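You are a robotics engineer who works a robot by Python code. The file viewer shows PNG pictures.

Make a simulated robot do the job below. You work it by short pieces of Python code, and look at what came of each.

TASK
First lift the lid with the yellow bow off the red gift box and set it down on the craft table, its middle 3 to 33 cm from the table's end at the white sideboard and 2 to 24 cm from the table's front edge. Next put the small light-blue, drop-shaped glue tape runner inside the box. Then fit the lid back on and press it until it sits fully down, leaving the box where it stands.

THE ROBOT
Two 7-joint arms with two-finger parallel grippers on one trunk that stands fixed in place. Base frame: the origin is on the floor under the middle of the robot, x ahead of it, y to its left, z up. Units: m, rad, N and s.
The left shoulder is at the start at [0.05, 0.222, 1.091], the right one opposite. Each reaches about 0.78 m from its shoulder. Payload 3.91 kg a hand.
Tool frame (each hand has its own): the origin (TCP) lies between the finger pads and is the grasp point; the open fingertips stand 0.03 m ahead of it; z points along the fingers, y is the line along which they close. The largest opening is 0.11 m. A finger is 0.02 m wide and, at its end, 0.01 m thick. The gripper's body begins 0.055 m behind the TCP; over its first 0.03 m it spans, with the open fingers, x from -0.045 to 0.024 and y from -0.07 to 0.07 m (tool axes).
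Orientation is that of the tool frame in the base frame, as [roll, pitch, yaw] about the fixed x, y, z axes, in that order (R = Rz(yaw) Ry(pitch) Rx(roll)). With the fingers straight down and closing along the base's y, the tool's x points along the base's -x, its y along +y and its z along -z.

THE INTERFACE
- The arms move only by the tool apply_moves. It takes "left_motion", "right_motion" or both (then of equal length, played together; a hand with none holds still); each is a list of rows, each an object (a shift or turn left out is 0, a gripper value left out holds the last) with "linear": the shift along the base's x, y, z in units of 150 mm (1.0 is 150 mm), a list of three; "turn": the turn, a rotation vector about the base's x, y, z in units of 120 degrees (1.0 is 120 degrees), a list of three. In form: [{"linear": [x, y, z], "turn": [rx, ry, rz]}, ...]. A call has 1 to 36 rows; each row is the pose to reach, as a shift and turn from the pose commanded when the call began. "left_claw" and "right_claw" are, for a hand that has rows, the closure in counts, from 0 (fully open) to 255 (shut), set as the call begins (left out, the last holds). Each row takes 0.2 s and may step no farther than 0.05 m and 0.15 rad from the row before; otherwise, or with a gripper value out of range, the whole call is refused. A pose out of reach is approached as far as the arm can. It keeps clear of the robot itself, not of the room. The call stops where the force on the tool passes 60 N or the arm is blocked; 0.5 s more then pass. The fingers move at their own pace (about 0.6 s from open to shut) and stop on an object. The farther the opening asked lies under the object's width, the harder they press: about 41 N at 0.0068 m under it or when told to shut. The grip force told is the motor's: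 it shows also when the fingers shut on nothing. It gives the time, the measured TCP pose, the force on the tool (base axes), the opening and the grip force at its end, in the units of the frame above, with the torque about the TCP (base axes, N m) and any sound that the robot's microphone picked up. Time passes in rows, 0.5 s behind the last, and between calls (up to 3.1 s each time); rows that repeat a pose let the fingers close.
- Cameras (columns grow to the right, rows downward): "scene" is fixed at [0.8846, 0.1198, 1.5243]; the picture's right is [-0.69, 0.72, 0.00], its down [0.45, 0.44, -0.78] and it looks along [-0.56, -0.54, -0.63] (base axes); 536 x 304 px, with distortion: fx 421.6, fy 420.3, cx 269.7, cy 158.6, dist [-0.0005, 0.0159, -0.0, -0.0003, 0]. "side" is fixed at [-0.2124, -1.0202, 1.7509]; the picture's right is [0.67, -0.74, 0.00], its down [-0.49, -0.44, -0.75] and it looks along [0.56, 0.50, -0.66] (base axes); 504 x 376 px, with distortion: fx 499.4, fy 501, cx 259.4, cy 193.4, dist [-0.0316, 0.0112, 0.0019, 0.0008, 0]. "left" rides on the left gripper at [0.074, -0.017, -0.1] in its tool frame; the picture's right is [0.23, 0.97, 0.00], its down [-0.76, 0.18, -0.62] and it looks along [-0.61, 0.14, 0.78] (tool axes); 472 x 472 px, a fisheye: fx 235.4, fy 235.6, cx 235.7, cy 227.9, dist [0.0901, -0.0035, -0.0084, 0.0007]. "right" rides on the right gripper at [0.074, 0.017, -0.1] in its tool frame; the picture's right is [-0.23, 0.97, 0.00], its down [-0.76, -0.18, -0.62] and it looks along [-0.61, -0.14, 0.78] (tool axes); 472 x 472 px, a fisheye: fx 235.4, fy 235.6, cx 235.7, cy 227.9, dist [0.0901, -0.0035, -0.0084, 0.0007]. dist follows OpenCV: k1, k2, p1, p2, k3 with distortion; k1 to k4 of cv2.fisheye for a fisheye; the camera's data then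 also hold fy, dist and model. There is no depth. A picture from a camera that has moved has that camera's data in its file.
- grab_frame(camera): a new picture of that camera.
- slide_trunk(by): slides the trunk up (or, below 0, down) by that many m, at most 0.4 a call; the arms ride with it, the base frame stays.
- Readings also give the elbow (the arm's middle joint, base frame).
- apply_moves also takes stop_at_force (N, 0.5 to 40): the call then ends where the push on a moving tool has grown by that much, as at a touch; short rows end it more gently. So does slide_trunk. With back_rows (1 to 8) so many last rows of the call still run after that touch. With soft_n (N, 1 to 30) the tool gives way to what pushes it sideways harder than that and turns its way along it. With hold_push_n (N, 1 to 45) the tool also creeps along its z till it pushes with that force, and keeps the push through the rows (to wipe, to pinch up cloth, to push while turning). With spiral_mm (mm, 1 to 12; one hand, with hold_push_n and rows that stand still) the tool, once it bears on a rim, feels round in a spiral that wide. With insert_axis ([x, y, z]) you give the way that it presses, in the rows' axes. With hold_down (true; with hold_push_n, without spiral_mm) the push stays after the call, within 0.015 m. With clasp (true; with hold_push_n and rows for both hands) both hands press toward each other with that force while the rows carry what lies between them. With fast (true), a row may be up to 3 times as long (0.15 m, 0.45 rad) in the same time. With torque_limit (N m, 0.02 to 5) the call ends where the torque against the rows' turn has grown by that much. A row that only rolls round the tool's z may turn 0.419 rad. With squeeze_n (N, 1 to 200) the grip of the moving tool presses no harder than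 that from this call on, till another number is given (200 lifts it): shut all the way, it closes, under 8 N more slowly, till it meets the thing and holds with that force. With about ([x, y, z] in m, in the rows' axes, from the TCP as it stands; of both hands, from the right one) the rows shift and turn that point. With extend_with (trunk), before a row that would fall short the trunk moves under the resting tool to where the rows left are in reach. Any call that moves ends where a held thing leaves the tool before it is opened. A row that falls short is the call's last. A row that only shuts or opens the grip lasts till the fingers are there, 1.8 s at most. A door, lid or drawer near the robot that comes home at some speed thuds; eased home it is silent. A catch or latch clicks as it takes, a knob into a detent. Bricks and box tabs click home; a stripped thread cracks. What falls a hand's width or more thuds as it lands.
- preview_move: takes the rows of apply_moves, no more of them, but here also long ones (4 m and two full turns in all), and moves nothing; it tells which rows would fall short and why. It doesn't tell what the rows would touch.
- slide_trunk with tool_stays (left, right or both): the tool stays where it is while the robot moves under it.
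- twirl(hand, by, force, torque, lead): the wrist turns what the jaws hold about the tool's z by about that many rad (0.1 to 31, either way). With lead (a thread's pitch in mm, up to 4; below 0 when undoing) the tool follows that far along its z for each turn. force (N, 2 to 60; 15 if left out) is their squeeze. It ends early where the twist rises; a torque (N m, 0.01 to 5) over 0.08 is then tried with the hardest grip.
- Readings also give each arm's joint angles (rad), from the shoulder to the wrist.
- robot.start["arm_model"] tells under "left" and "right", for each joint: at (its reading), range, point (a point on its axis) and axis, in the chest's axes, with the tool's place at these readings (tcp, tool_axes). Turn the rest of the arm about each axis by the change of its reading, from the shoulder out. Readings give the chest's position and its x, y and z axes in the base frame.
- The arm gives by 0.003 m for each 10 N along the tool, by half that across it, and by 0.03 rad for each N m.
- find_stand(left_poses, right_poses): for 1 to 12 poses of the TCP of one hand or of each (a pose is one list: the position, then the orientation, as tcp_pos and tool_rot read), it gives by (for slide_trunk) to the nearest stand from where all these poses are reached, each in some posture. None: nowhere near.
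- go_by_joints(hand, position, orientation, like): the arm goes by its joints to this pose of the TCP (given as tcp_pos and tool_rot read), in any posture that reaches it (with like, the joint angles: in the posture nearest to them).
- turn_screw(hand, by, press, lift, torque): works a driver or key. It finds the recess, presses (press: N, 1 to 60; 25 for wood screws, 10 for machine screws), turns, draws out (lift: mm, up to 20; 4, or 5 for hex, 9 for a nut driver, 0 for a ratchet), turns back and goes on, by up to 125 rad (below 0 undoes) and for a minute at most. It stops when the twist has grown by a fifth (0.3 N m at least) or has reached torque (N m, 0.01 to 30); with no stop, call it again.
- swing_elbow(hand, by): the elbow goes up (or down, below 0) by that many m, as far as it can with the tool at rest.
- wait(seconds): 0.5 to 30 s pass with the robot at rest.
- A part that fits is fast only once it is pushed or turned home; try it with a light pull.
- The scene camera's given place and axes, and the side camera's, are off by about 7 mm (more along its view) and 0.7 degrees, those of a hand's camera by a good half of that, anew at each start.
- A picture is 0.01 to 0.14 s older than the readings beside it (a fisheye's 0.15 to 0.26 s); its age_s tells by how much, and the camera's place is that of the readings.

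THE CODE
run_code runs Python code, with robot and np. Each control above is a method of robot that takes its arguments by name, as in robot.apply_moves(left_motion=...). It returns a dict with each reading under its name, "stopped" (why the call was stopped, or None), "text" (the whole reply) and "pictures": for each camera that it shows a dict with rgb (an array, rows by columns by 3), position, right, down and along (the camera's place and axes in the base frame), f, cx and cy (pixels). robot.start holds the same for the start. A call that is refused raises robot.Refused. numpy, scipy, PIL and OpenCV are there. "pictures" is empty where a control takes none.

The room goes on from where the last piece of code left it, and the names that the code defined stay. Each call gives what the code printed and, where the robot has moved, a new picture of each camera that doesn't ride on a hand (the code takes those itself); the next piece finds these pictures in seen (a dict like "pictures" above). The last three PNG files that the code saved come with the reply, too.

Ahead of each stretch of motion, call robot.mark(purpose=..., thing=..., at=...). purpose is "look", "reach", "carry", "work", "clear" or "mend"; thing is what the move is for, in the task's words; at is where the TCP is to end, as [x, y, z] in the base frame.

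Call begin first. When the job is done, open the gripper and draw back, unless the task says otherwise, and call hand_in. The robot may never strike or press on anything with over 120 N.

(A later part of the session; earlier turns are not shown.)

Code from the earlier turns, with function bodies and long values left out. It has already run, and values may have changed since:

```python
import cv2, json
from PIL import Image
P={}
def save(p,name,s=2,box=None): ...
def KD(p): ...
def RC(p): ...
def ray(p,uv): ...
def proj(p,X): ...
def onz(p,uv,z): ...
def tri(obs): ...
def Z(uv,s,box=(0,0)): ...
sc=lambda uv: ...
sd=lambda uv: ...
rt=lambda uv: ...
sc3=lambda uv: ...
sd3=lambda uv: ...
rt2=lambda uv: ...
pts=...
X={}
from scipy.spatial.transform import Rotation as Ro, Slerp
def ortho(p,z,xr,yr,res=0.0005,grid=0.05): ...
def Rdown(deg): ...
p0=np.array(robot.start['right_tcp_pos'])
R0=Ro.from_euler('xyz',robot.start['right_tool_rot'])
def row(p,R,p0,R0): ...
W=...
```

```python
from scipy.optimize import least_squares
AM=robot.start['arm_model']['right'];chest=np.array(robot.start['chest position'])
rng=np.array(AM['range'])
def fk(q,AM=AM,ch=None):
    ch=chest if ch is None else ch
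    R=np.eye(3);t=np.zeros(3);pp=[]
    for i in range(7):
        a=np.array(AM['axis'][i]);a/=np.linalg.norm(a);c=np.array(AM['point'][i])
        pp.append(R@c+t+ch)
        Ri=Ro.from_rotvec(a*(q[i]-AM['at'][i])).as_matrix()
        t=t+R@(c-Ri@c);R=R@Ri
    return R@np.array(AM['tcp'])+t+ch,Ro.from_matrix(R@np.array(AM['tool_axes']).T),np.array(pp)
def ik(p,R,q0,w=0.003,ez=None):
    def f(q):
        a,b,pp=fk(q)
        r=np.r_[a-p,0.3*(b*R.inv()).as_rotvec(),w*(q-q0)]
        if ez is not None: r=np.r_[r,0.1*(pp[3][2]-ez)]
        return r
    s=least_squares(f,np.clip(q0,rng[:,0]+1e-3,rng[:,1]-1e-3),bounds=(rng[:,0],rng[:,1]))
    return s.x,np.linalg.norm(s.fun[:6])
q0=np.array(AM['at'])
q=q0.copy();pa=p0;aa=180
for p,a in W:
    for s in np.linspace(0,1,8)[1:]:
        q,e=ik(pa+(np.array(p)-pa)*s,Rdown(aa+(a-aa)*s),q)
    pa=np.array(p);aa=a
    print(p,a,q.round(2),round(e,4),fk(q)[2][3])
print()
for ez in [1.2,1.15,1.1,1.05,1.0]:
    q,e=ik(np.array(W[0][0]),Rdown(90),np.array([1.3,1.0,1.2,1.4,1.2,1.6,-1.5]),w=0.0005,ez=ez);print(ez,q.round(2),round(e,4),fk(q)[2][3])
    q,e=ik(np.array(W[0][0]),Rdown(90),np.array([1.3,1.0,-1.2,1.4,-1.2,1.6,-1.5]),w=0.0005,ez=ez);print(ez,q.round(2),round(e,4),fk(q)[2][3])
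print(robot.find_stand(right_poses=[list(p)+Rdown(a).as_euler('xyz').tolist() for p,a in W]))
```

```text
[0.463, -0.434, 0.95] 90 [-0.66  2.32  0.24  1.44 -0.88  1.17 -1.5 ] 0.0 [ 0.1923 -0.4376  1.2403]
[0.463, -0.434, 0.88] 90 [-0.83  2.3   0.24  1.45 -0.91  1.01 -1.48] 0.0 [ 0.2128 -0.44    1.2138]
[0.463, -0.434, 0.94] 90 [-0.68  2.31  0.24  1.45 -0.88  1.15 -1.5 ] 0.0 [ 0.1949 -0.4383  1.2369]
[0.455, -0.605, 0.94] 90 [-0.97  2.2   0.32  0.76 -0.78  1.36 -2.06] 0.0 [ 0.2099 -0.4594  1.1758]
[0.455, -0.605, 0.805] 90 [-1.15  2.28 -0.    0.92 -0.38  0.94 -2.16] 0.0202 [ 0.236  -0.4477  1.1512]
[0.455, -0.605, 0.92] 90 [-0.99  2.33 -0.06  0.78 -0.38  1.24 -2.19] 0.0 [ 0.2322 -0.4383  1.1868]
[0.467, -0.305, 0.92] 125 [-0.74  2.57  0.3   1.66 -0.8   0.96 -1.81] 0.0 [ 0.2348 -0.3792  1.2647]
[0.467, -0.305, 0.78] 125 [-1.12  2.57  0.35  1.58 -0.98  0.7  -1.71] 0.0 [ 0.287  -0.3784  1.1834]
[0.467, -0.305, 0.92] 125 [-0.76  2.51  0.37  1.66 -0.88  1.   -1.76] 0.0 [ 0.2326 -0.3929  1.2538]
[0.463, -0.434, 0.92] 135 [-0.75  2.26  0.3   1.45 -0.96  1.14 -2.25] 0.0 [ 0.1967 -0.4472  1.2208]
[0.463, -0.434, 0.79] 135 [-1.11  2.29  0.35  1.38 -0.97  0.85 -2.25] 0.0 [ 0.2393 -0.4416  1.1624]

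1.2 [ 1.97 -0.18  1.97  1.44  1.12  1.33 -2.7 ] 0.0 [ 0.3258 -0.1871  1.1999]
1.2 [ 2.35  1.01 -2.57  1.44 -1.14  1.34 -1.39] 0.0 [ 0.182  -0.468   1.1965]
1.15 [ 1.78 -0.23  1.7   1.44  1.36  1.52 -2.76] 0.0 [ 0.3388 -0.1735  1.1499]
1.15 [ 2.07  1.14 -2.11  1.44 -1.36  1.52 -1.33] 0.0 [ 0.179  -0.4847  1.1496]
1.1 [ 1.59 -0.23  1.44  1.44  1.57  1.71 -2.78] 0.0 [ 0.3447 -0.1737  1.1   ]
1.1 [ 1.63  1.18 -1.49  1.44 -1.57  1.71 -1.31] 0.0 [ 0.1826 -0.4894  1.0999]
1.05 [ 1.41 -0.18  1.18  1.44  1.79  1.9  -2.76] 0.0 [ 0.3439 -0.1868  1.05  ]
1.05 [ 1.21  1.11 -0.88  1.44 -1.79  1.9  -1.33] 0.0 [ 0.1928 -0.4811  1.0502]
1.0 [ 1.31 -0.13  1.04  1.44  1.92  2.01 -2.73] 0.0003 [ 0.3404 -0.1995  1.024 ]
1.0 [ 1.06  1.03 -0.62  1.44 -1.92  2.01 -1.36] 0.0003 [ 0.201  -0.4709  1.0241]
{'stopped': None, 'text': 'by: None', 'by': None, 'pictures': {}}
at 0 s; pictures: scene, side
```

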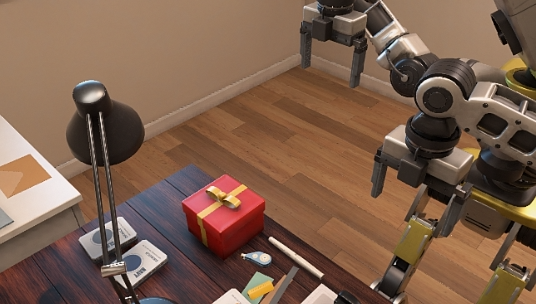

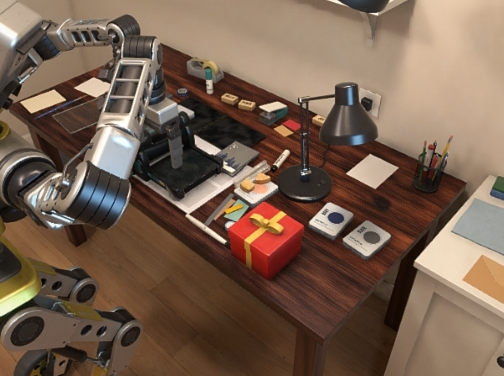

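```python
for ez in [1.15,1.12,1.10]:
    qg,e=ik(np.array([.463,-.434,.96]),Rdown(90),np.array([1.3,1.0,-1.2,1.4,-1.2,1.6,-1.5]),w=0.0005,ez=ez);print(ez,qg)
    for s in np.linspace(0,1,9):
        a,b,pp=fk(q0+(qg-q0)*s);print('  ',a,np.degrees(b.as_euler('xyz')).round(0),pp[3])
q=qg.copy();pa=np.array(W[0][0]);aa=90
for p,a in W:
    for s in np.linspace(0,1,8)[1:]:
        q,e=ik(pa+(np.array(p)-pa)*s,Rdown(aa+(a-aa)*s),q)
    pa=np.array(p);aa=a
    print(p,a,q.round(2),round(e,4),fk(q)[2][3],robot.find_stand(right_poses=[list(p)+Rdown(a).as_euler('xyz').tolist()])['by'])
```

```text
1.15 [ 2.0698  1.1373 -2.0714  1.4353 -1.3649  1.5577 -1.3259]
   [ 0.2578 -0.3107  1.1622] [180.  -0. 180.] [ 0.0337 -0.4674  1.2595]
   [ 0.2722 -0.3623  1.147 ] [170.   1. 161.] [ 0.0128 -0.4892  1.2179]
   [ 0.2897 -0.4016  1.1158] [162.  -4. 146.] [ 0.0096 -0.5056  1.174 ]
   [ 0.3144 -0.4228  1.0747] [158. -11. 134.] [ 0.0233 -0.5159  1.1346]
   [ 0.3456 -0.4257  1.0319] [160. -18. 125.] [ 0.0507 -0.52    1.1059]
   [ 0.3795 -0.4169  0.9945] [165. -22. 116.] [ 0.0863 -0.5182  1.0923]
   [ 0.4117 -0.4073  0.9671] [172. -20. 107.] [ 0.1238 -0.5112  1.0957]
   [ 0.4401 -0.4098  0.9536] [178. -12.  99.] [ 0.1566 -0.4998  1.1157]
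   [ 0.463 -0.434  0.96 ] [-180.    0.   90.] [ 0.1789 -0.4848  1.1496]
1.12 [ 1.81    1.1719 -1.7035  1.4353 -1.4912  1.6703 -1.3097]
   [ 0.2578 -0.3107  1.1622] [180.  -0. 180.] [ 0.0337 -0.4674  1.2595]
   [ 0.2729 -0.3617  1.1501] [172.   2. 162.] [ 0.016  -0.4883  1.2208]
   [ 0.2895 -0.4035  1.1233] [165.  -2. 146.] [ 0.0129 -0.5042  1.18  ]
   [ 0.3113 -0.4307  1.0861] [162.  -8. 133.] [ 0.024  -0.5147  1.1422]
   [ 0.3391 -0.4417  1.0454] [162. -14. 123.] [ 0.0472 -0.5196  1.112 ]
   [ 0.371  -0.4399  1.0078] [167. -17. 114.] [ 0.0792 -0.519   1.0933]
   [ 0.4037 -0.4321  0.9785] [173. -16. 105.] [ 0.1154 -0.5132  1.0881]
   [ 0.4348 -0.4274  0.9611] [178. -10.  98.] [ 0.151  -0.5029  1.0973]
   [ 0.463 -0.434  0.96 ] [-180.   -0.   90.] [ 0.1812 -0.4886  1.1198]
1.1 [ 1.6212  1.172  -1.4431  1.4353 -1.575   1.7458 -1.3069]
   [ 0.2578 -0.3107  1.1622] [180.  -0. 180.] [ 0.0337 -0.4674  1.2595]
   [ 0.2737 -0.361   1.1518] [173.   2. 162.] [ 0.0188 -0.488   1.2221]
   [ 0.2903 -0.4036  1.1276] [167.  -0. 146.] [ 0.0165 -0.5038  1.1828]
   [ 0.3109 -0.4336  1.093 ] [163.  -5. 134.] [ 0.0269 -0.5143  1.1457]
   [ 0.3369 -0.4488  1.054 ] [164. -11. 123.] [ 0.0483 -0.5194  1.1147]
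   [ 0.3674 -0.4509  1.0165] [168. -14. 113.] [ 0.0784 -0.5191  1.093 ]
   [ 0.3999 -0.4446  0.9858] [173. -14. 105.] [ 0.1136 -0.5136  1.0828]
   [ 0.4322 -0.4367  0.9658] [178.  -9.  97.] [ 0.1501 -0.5032  1.0852]
   [ 0.463 -0.434  0.96 ] [-180.   -0.   90.] [ 0.1841 -0.4887  1.0999]
[0.463, -0.434, 0.95] 90 [ 1.6   1.18 -1.45  1.44 -1.58  1.72 -1.31] 0.0 [ 0.183  -0.4893  1.0972] 0.0
[0.463, -0.434, 0.88] 90 [ 1.47  1.19 -1.5   1.45 -1.61  1.54 -1.3 ] 0.0 [ 0.1801 -0.4905  1.079 ] 0.0
[0.463, -0.434, 0.94] 90 [ 1.58  1.18 -1.46  1.45 -1.58  1.69 -1.3 ] 0.0 [ 0.1821 -0.4898  1.0945] 0.0
[0.455, -0.605, 0.94] 90 [ 1.62  1.13 -1.47  0.76 -1.66  1.68 -1.94] 0.0 [ 0.1952 -0.4828  1.0996] None
[0.455, -0.605, 0.805] 90 [ 1.3   1.08 -1.49  0.68 -1.53  1.37 -1.98] 0.0 [ 0.2031 -0.4752  1.0504] -0.1
[0.455, -0.605, 0.92] 90 [ 1.57  1.14 -1.48  0.78 -1.64  1.64 -1.94] 0.0 [ 0.1936 -0.4839  1.0924] 0.0
[0.467, -0.305, 0.92] 125 [ 1.55  1.01 -1.47  1.66 -1.58  1.65 -1.53] 0.0 [ 0.2264 -0.463   1.0882] 0.0
[0.467, -0.305, 0.78] 125 [ 1.3   0.96 -1.58  1.58 -1.73  1.34 -1.55] 0.0 [ 0.2304 -0.4547  1.0402] 0.0
[0.467, -0.305, 0.92] 125 [ 1.55  1.01 -1.47  1.66 -1.58  1.65 -1.53] 0.0 [ 0.2264 -0.463   1.0881] 0.0
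[0.463, -0.434, 0.92] 135 [ 1.55  1.19 -1.47  1.45 -1.59  1.64 -2.09] 0.0 [ 0.1806 -0.4905  1.0893] 0.0
[0.463, -0.434, 0.79] 135 [ 1.31  1.14 -1.57  1.38 -1.64  1.32 -2.1 ] 0.0 [ 0.1883 -0.484   1.0534] -0.1
at 0 s; pictures: scene, side
```

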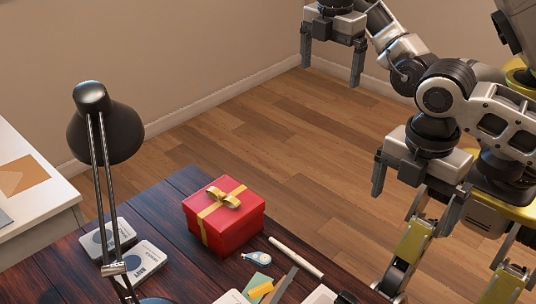

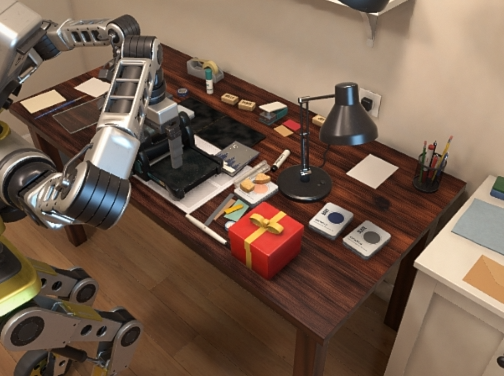

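```python
robot.mark(purpose='reach',thing='lid with the yellow bow',at=[0.463,-0.434,0.88])
r=robot.go_by_joints(hand='right',position=[0.463,-0.434,0.945],orientation=Rdown(90).as_euler('xyz').tolist(),like=[1.6,1.18,-1.47,1.44,-1.58,1.70,-1.31])
print(r['text'])
H1=robot.grab_frame(camera='right')['pictures']['right']
save(H1,'a.png',2)
Image.fromarray(ortho(H1,0.847,(0.37,0.56),(-0.53,-0.34),res=0.0002,grid=0.02)).save('b.png')
```

```text
t: 3.7
left_tcp_pos: [0.4022, -0.0334, 1.0782]
left_tool_rot: [3.141, 0.001, 3.142]
left_wrist_force: [-0.6, -1.0, -0.1]
left_wrist_torque: [-0.03, 0.02, -0.03]
left_grip_width: 0.1101
left_gripper_force: 0.0
left_joint angles: [1.904, 0.113, -1.4, 1.428, -1.264, 1.813, -1.761]
left_elbow: [0.3331, 0.237, 1.1934]
right_tcp_pos: [0.4636, -0.4339, 0.9445]
right_tool_rot: [-3.14, -0.005, 1.571]
right_wrist_force: [-0.3, 0.2, 0.4]
right_wrist_torque: [0.02, 0.01, 0.02]
right_grip_width: 0.1098
right_gripper_force: 0.1
right_joint angles: [1.545, 1.175, -1.395, 1.438, -1.597, 1.721, -1.311]
right_elbow: [0.186, -0.4897, 1.0945]
trunk travel left (down, up): [-0.333, 0.15]
chest position: [-0.0001, -0.0016, 1.0923]
chest axes: [[1.0, 0.0, 0.0001], [0.0, 1.0, 0.0], [-0.0001, 0.0, 1.0]]
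at 4 s; pictures: scene, side, a.png, b.png
```

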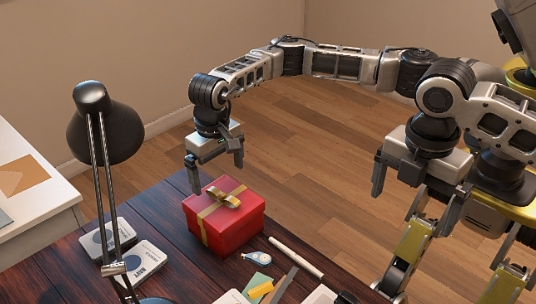

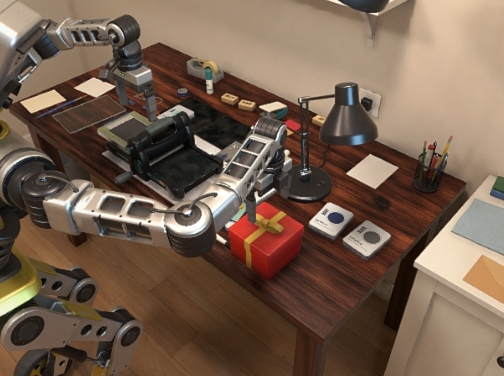

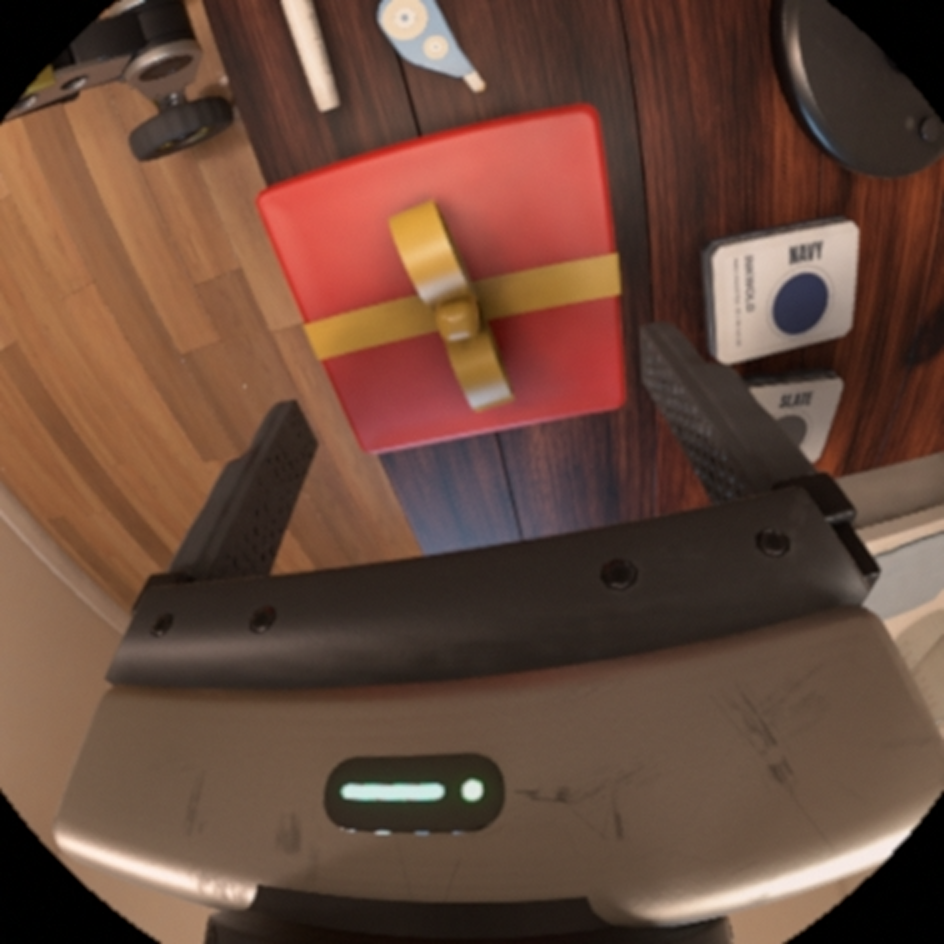

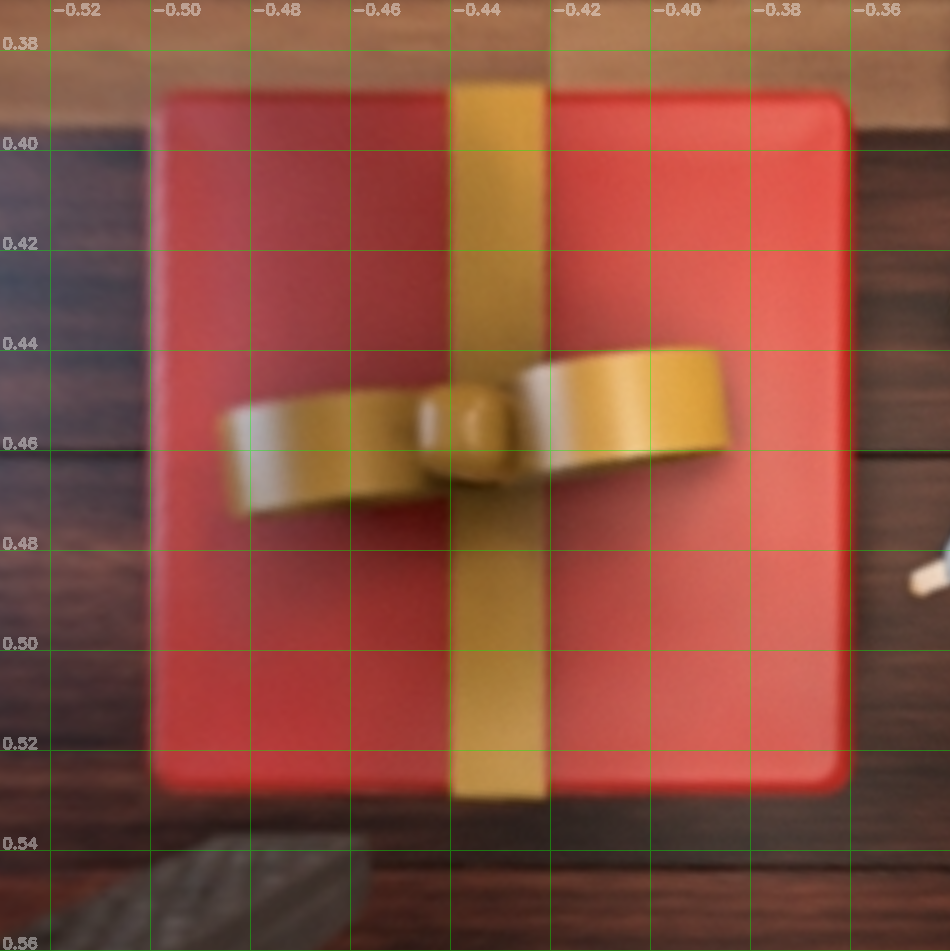

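```python
def pose(r,h='right'): return np.array(r[h+'_tcp_pos']),Ro.from_euler('xyz',r[h+'_tool_rot'])
def grab(c,n=4):
    ps=[robot.grab_frame(camera=c)['pictures'][c] for i in range(n)]
    p=dict(ps[-1]);p['rgb']=np.mean([a['rgb'].astype(float) for a in ps],0).round().astype(np.uint8);return p
r1=r;H1=grab('right');S1=grab('scene');D1=grab('side')
p1,R1=pose(r1)
print(R1.inv().apply(H1['position']-p1),R1.inv().apply(RC(H1).T))
print(R0.inv().apply(P['right']['position']-p0),R0.inv().apply(RC(P['right']).T))
def over(p,name,s,box,Xs,col=(0,255,0),gam=1.0):
    a=p['rgb'][box[1]:box[3],box[0]:box[2]]
    a=(255*(a/255.)**gam).astype(np.uint8)
    a=cv2.resize(np.ascontiguousarray(a),None,fx=s,fy=s,interpolation=cv2.INTER_CUBIC)
    if len(Xs):
        for u,v in proj(p,Xs):
            cv2.circle(a,(int(round((u-box[0]+.5)*s-.5)),int(round((v-box[1]+.5)*s-.5))),2,col,-1)
    if name: Image.fromarray(a).save(name)
    return a
F=np.array([[x,y,z] for x in(-.01,.01) for y in(-.065,-.055,.055,.065) for z in(0.03,)]+[[x,y,z] for x in(-.01,.01) for y in(-.055,.055) for z in(0.015,0,-.015,-.03,-.045,-.055)])
Fw=R1.apply(F)+p1
a=over(H1,None,8,(70,185,175,305),Fw,gam=.6);b=over(H1,None,8,(305,145,425,265),Fw,gam=.6)
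Image.fromarray(np.hstack([a,b])).save('a.png')
over(S1,'b.png',9,(170,110,280,225),Fw,gam=.8)
over(H1,'c.png',9,(175,92,280,212),[])
```

```text
[ 0.0733  0.0175 -0.0999] [[-0.2283  0.9736 -0.0002]
 [-0.7602 -0.1784 -0.6246]
 [-0.6082 -0.1425  0.7809]]
[ 0.0721  0.0161 -0.1007] [[-0.2276  0.9738 -0.0005]
 [-0.7611 -0.1782 -0.6236]
 [-0.6073 -0.1416  0.7817]]
at 4 s; pictures: a.png, b.png, c.png
```

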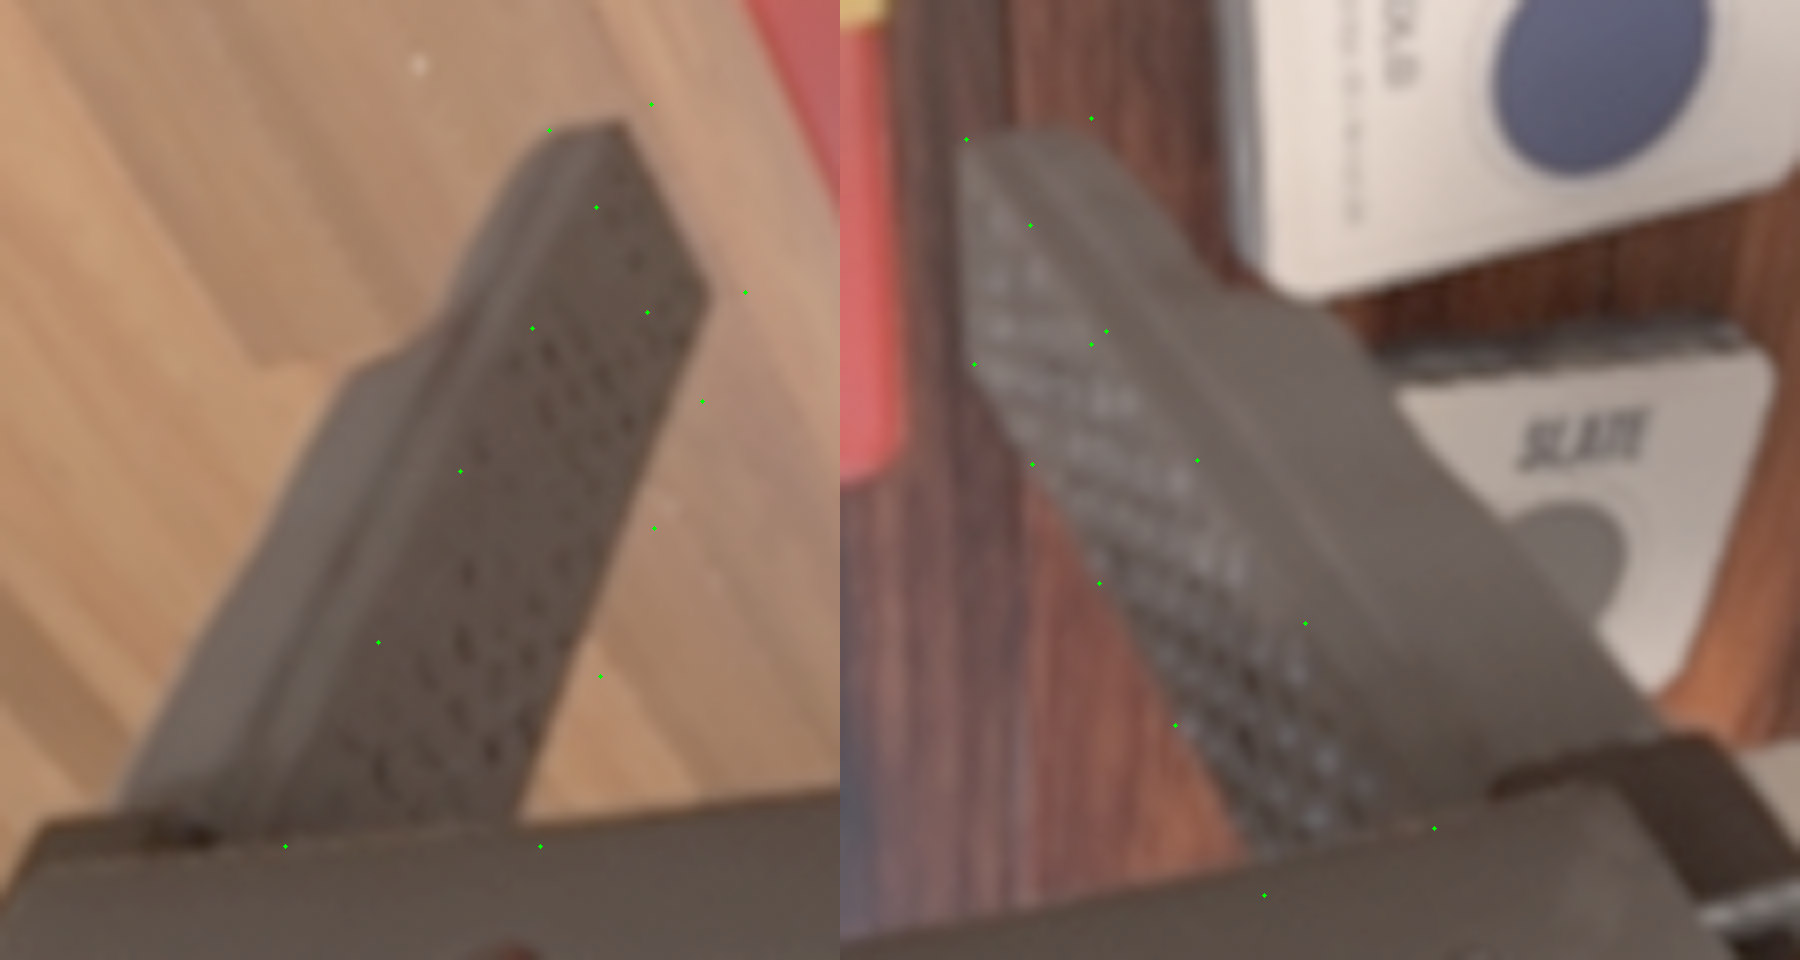

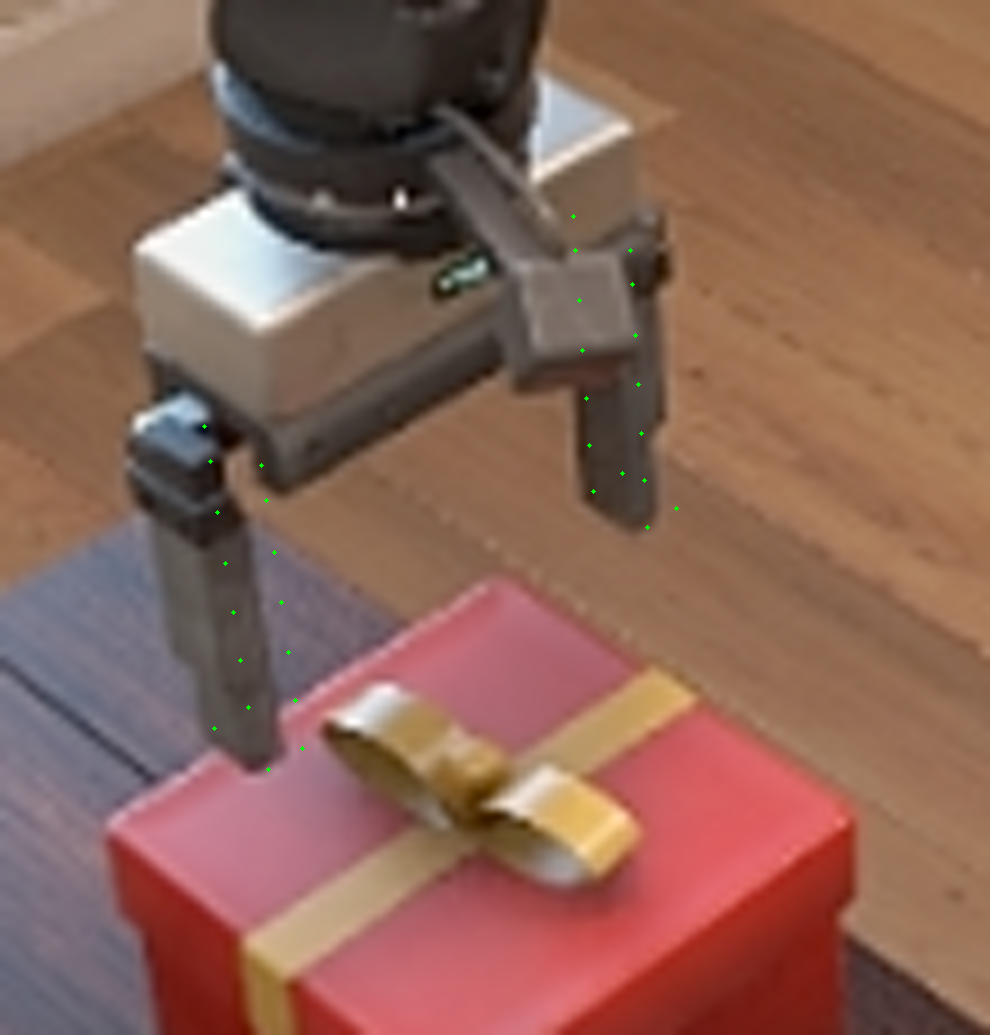

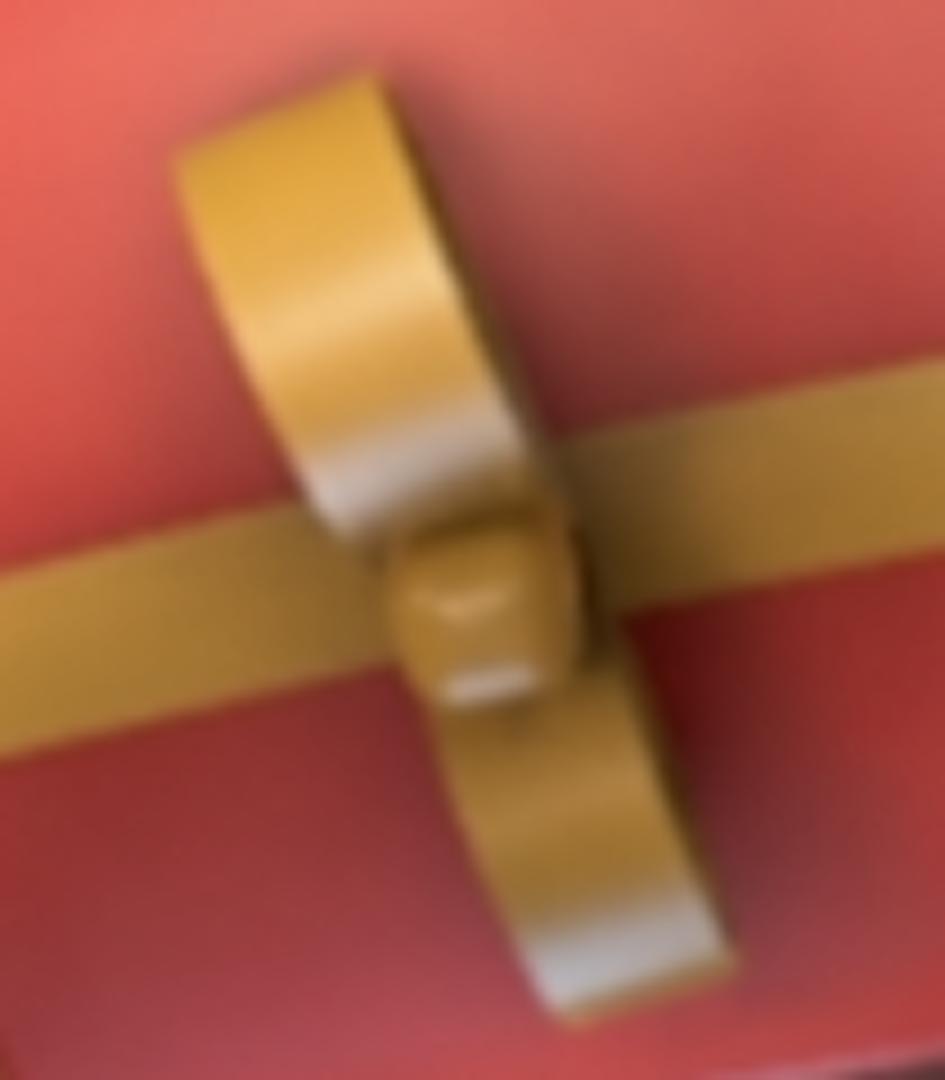

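```python
a=over(H1,None,8,(135,0,255,65),[]);b=over(H1,None,8,(330,105,450,235),[])
Image.fromarray(np.vstack([a,b])).save('a.png')
over(P['left'],'b.png',7,(0,70,170,230),[])
a=over(P['side'],None,9,(300,190,400,270),[]);b=over(P['right'],None,9,(145,225,245,305),[]);c=over(P['scene'],None,9,(72,210,172,290),[]);d=over(D1,None,9,(220,160,320,240),Fw)
Image.fromarray(np.vstack([np.hstack([a,b]),np.hstack([c,d])])).save('c.png')
```

```text
at 4 s; pictures: a.png, b.png, c.png
```

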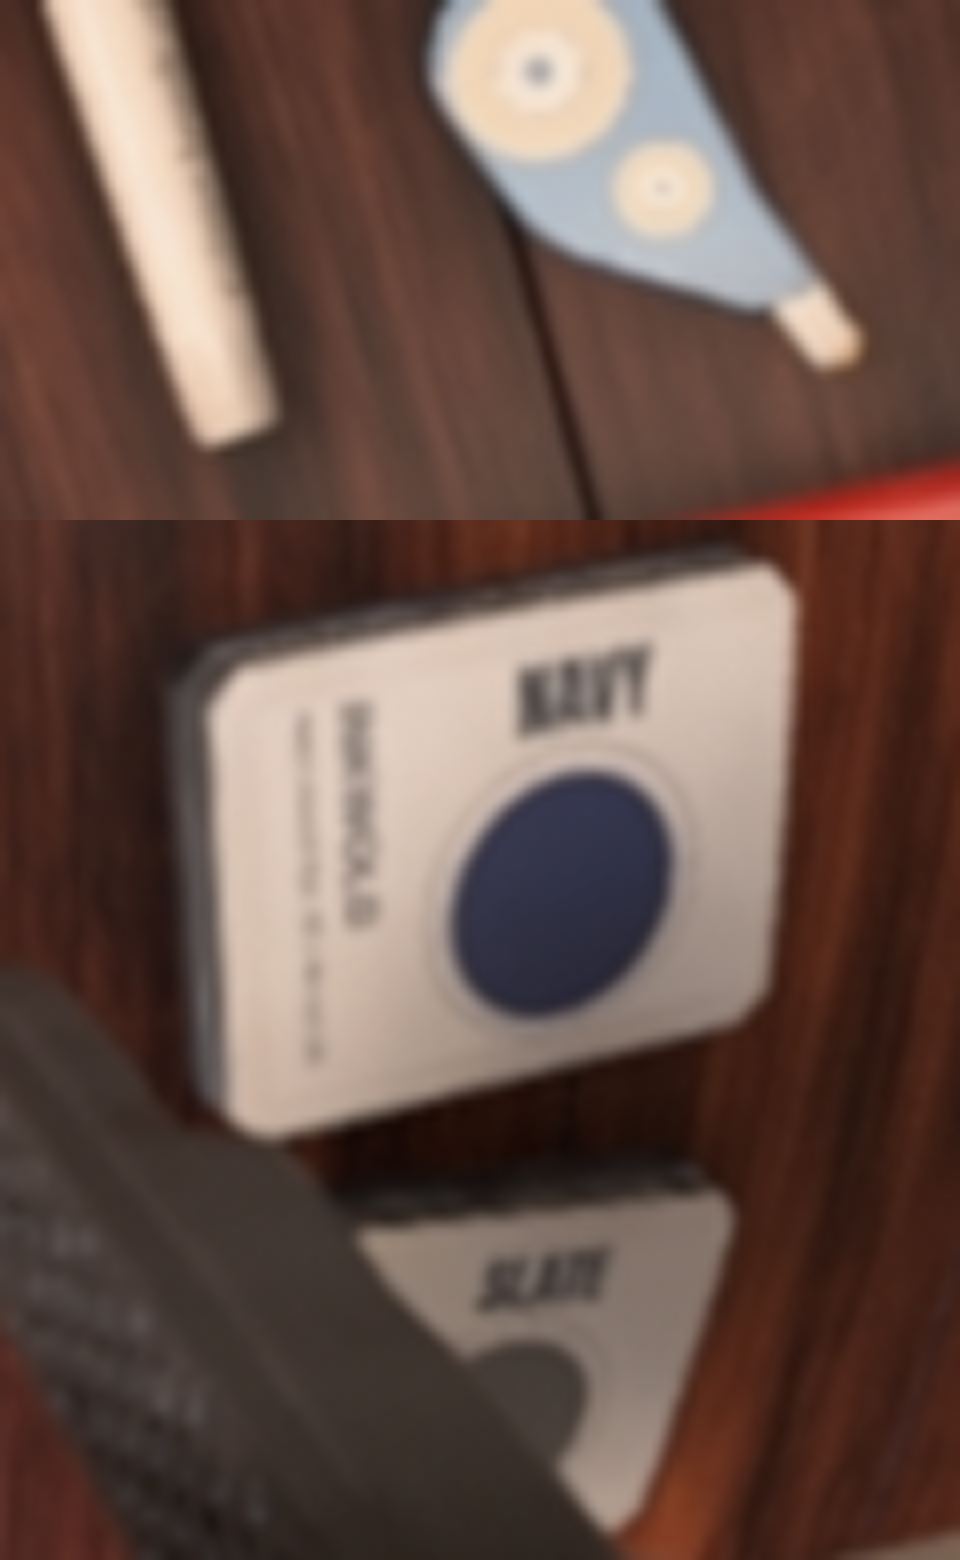

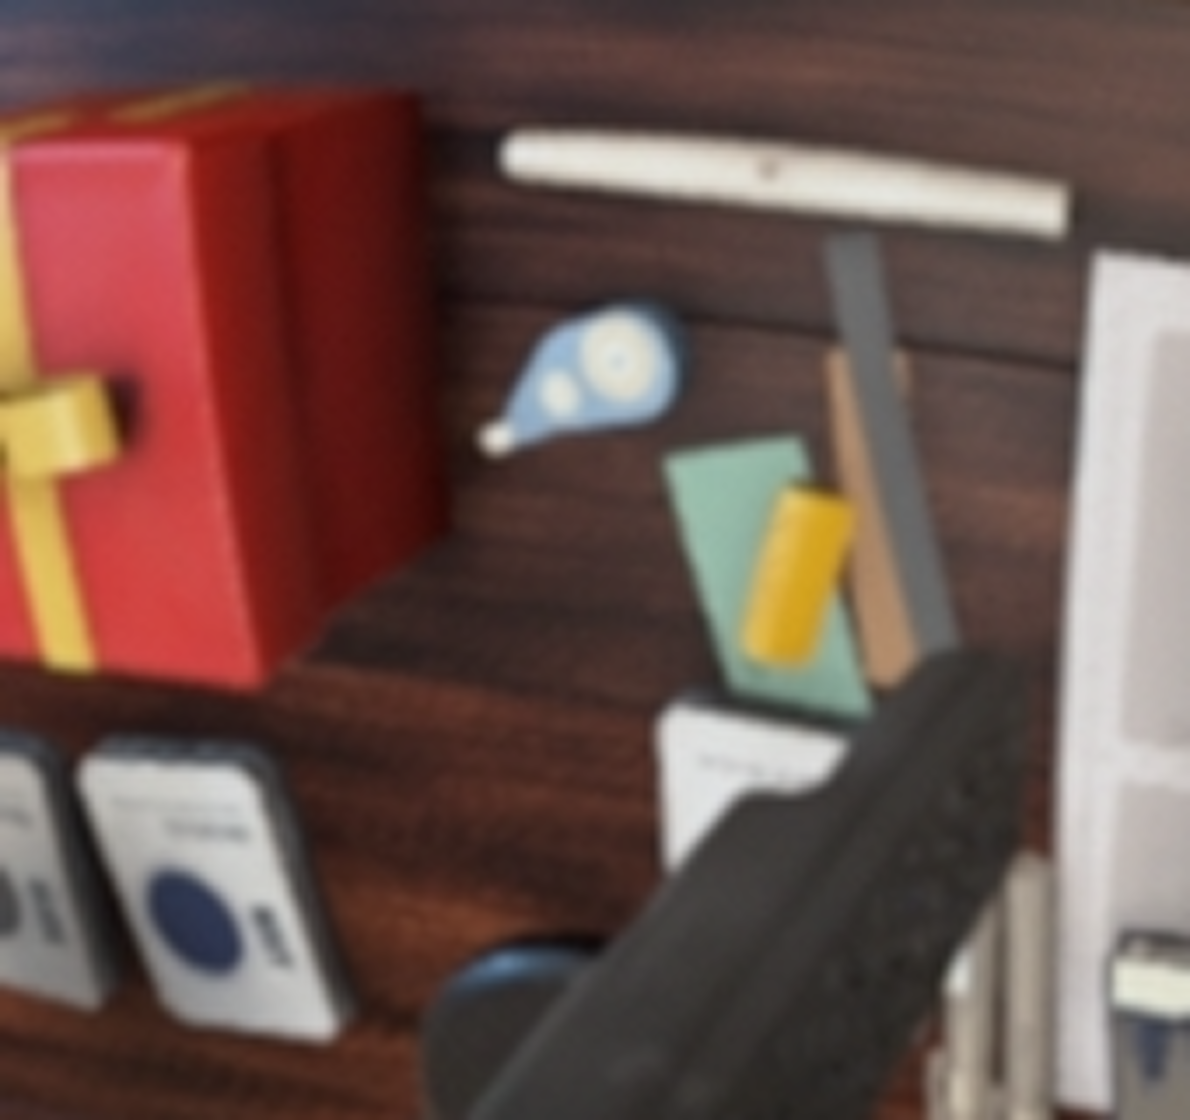

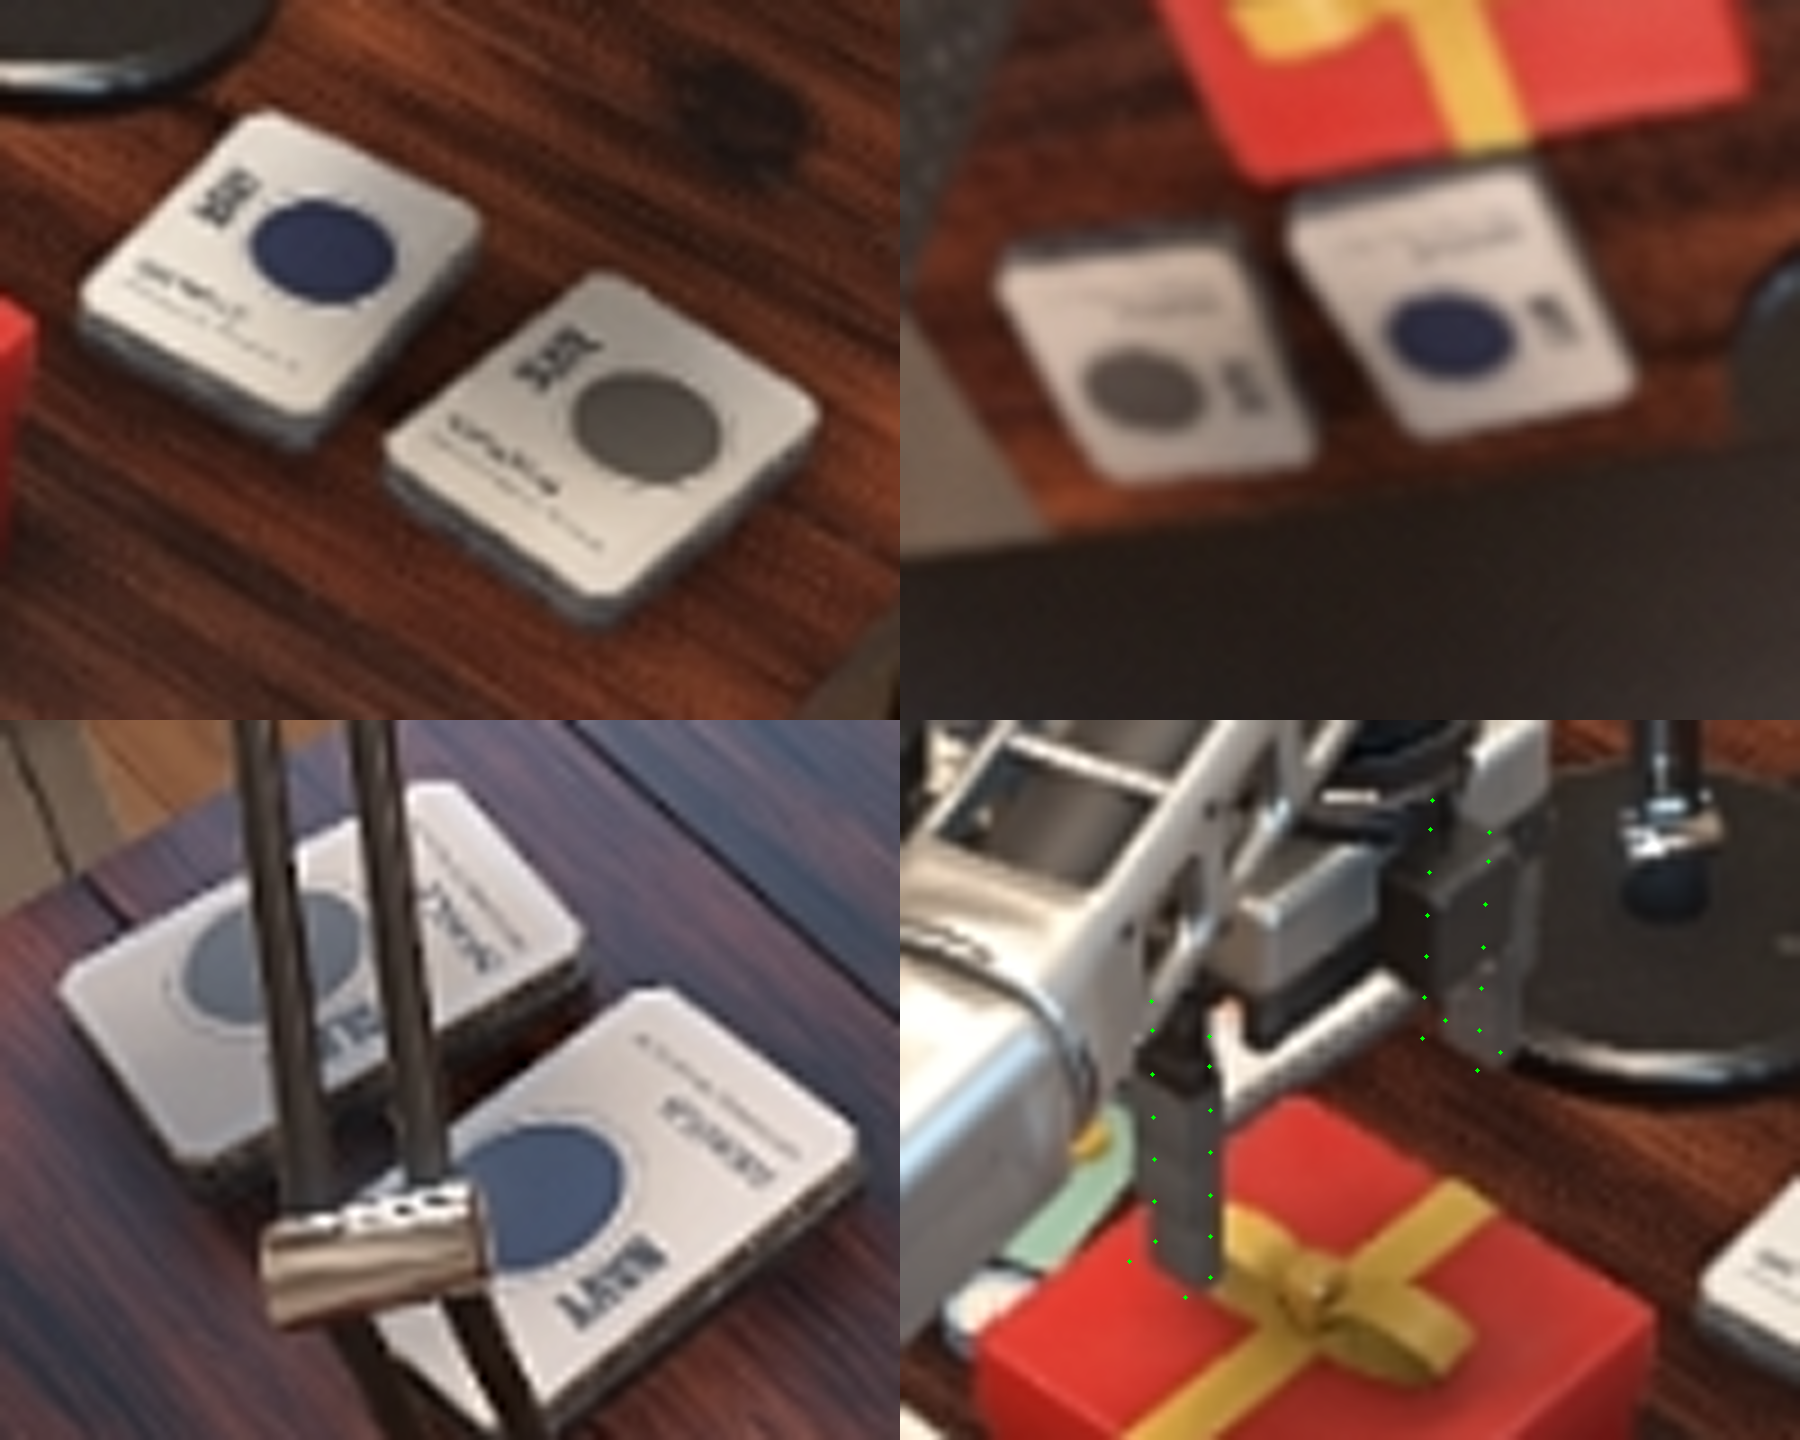

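```python
V={'sc':('scene',P['scene']),'sd':('side',P['side']),'r0':('right',P['right']),'l0':('left',P['left']),'h1':('right',H1)}
s8=lambda uv:Z(uv,8,(160,150));d9=lambda uv:Z(uv,9,(205,185));r8=lambda uv:Z(uv,8,(150,150));l7=lambda uv:Z(uv,7,(0,70))
ho=lambda c,r_:proj(H1,[0.37+r_*.0002,-0.53+c*.0002,0.847])[0]
OB={'rbNR':{'sc':s8((660,271)),'sd':d9((405,530)),'r0':r8((297,326)),'h1':ho(449,84)},
'rbNL':{'sc':s8((703,302)),'sd':d9((355,497)),'r0':r8((372,315)),'h1':ho(547,84)},
'rbFR':{'sc':s8((296,517)),'sd':d9((738,262)),'r0':r8((455,738)),'h1':ho(451,799),'l0':l7((50,670))},
'rbFL':{'sc':s8((337,552)),'sd':d9((686,232)),'r0':r8((526,727)),'h1':ho(547,799),'l0':l7((98,674))},
'navy':{'sd':Z((323,251),9,(300,190)),'r0':Z((551,337),9,(145,225)),'sc':Z((540,479),9,(72,210)),'h1':Z((563,376),8,(330,105)),'l0':l7((196,922))},
'slate':{'sd':Z((648,427),9,(300,190)),'r0':Z((243,391),9,(145,225)),'sc':Z((272,238),9,(72,210))},
'big':{'sc':s8((838,860)),'r0':r8((872,293)),'h1':Z((538,70),8,(135,0)),'l0':l7((619,358))},
'small':{'sc':s8((760,848)),'r0':r8((820,340)),'h1':Z((662,187),8,(135,0)),'l0':l7((560,395))},
'g1':{'sc':s8((779,970)),'r0':r8((908,358)),'l0':l7((665,457))},
'g2':{'sc':s8((912,1035)),'sd':d9((170,286)),'r0':r8((1032,298)),'l0':l7((802,435))},
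'dot':{'sc':s8((1085,838)),'r0':r8((1000,99)),'l0':l7((768,168))},
'tc':{'sc':s8((252,105)),'sd':Z((972,1018),3),'r0':Z((201,369),2)},
'bNL':{'sc':s8((830,638)),'sd':d9((240,628)),'r0':r8((602,125)),'l0':l7((418,92))},
}
FO=[('h1',(1,-1,0),Z((624,117),8,(70,185))),('h1',(-1,-1,0),Z((712,295),8,(70,185))),('h1',(1,1,0),Z((118,140),8,(305,145))),('h1',(-1,1,0),Z((122,358),8,(305,145))),
('sc',(-1,1,1),Z((205,742),9,(170,110))),('sc',(1,1,0),Z((282,752),9,(170,110))),('sc',(1,1,1),Z((255,772),9,(170,110))),
('sc',(-1,-1,0),Z((582,503),9,(170,110))),('sc',(1,-1,0),Z((637,532),9,(170,110))),('sc',(1,-1,1),Z((658,518),9,(170,110))),
('sd',(1,-1,1),Z((246,542),9,(220,160))),('sd',(-1,-1,1),Z((300,573),9,(220,160))),('sd',(-1,-1,0),Z((324,560),9,(220,160))),('sd',(1,1,0),Z((542,322),9,(220,160))),('sd',(-1,1,0),Z((597,352),9,(220,160)))]
def corr(p,c,dp=0):
    q=dict(p);R=RC(p);q['position']=p['position']+R@c[3:]+dp;R2=R@Ro.from_rotvec(c[:3]).as_matrix()
    q['right'],q['down'],q['along']=R2.T;return q
cams=['scene','side','right','left']
def BA():
    names=list(OB);hv=[k for k in V if V[k][0] in('right','left')]
    X0=np.array([tri([(V[v][1],uv) for v,uv in OB[n].items()])[0] for n in names])
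    def un(x):
        C={c:x[6*i:6*i+6] for i,c in enumerate(cams)};k=24
        dv={v:x[k+3*i:k+3*i+3] for i,v in enumerate(hv)};k+=3*len(hv)
        return C,dv,x[k:k+3],x[k+3:].reshape(-1,3)
    def f(x):
        C,dv,g,XX=un(x);res=[]
        VV={v:corr(V[v][1],C[V[v][0]],dv.get(v,0)) for v in V}
        for n,Xn in zip(names,XX):
            for v,uv in OB[n].items(): res+=list((proj(VV[v],Xn)[0]-uv)/0.4)
        for v,(sx,sy,o),uv in FO:
            res+=list((proj(VV[v],p1+R1.apply([sx*(.01+g[0]),sy*(.055+g[1]+o*(.008+g[2])),.03]))[0]-uv)/0.6)
        for c in cams:
            k=1 if c in('scene','side') else .55
            res+=list(C[c][:3]/(0.009*k))+list(C[c][3:]/(np.array([.005,.005,.009])*k))
        for v in hv: res+=list(dv[v]/0.0008)
        res+=list(g/0.001)
        return np.array(res)
    s=least_squares(f,np.r_[np.zeros(27+3*len(hv)),X0.ravel()],x_scale=0.001,loss='soft_l1')
    C,dv,g,XX=un(s.x);print('rms',np.sqrt(np.mean(s.fun**2)),C,dv,g)
    return C,dv,dict(zip(names,XX))
C,dv,XB=BA()
for n in XB: print(n,XB[n])
LC=np.mean([XB[k] for k in XB if k.startswith('rb')],0);print(LC)
H1c=corr(H1,C['right'],dv['h1']);Sc=corr(P['scene'],C['scene']);Dc=corr(P['side'],C['side'])
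print('knot',tri([(H1c,Z((478,642),9,(175,92))),(Sc,s8((498,348))),(Dc,d9((552,320)))]))
Image.fromarray(ortho(H1c,LC[2],(0.37,0.56),(-0.53,-0.34),res=0.0002,grid=0.02)).save('a.png')
Image.fromarray(ortho(H1c,LC[2]+.02,(0.42,0.50),(-0.49,-0.37),res=0.0001,grid=0.01)).save('b.png')
Image.fromarray(ortho(H1c,XB['big'][2],(0.42,0.52),(-0.37,-0.27),res=0.0001,grid=0.01)).save('c.png')
```

```text
rms 0.5652169485140205 {'scene': array([ 0.0006, -0.0018,  0.0058,  0.0051, -0.0015, -0.0008]), 'side': array([-0.0017, -0.0033, -0.0039, -0.0005, -0.0018,  0.0179]), 'right': array([ 0.0006,  0.0063,  0.0037,  0.0008, -0.0004,  0.0023]), 'left': array([-0.002 ,  0.0023,  0.0042,  0.0013, -0.0008, -0.0001])} {'r0': array([0.    , 0.0002, 0.0001]), 'l0': array([-0.0001,  0.0001, -0.    ]), 'h1': array([-0.0001,  0.    , -0.0001])} [-0.0006  0.0001  0.0006]
rbNR [ 0.3913 -0.4394  0.8499]
rbNL [ 0.3917 -0.4203  0.8502]
rbFR [ 0.5302 -0.4388  0.8514]
rbFL [ 0.5302 -0.42    0.8513]
navy [ 0.6772 -0.4967  0.7699]
slate [ 0.6822 -0.6127  0.7692]
big [ 0.4633 -0.2972  0.7637]
small [ 0.4748 -0.3162  0.764 ]
g1 [ 0.4944 -0.2908  0.7516]
g2 [ 0.4836 -0.2495  0.7501]
dot [ 0.4094 -0.2525  0.7636]
tc [ 0.3596 -0.6962  0.7489]
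bNL [ 0.3973 -0.3655  0.7507]
[ 0.4609 -0.4296  0.8507]
knot (array([ 0.4607, -0.43  ,  0.873 ]), [0.0004, 0.0005, 0.0002])
at 4 s; pictures: a.png, b.png, c.png
```

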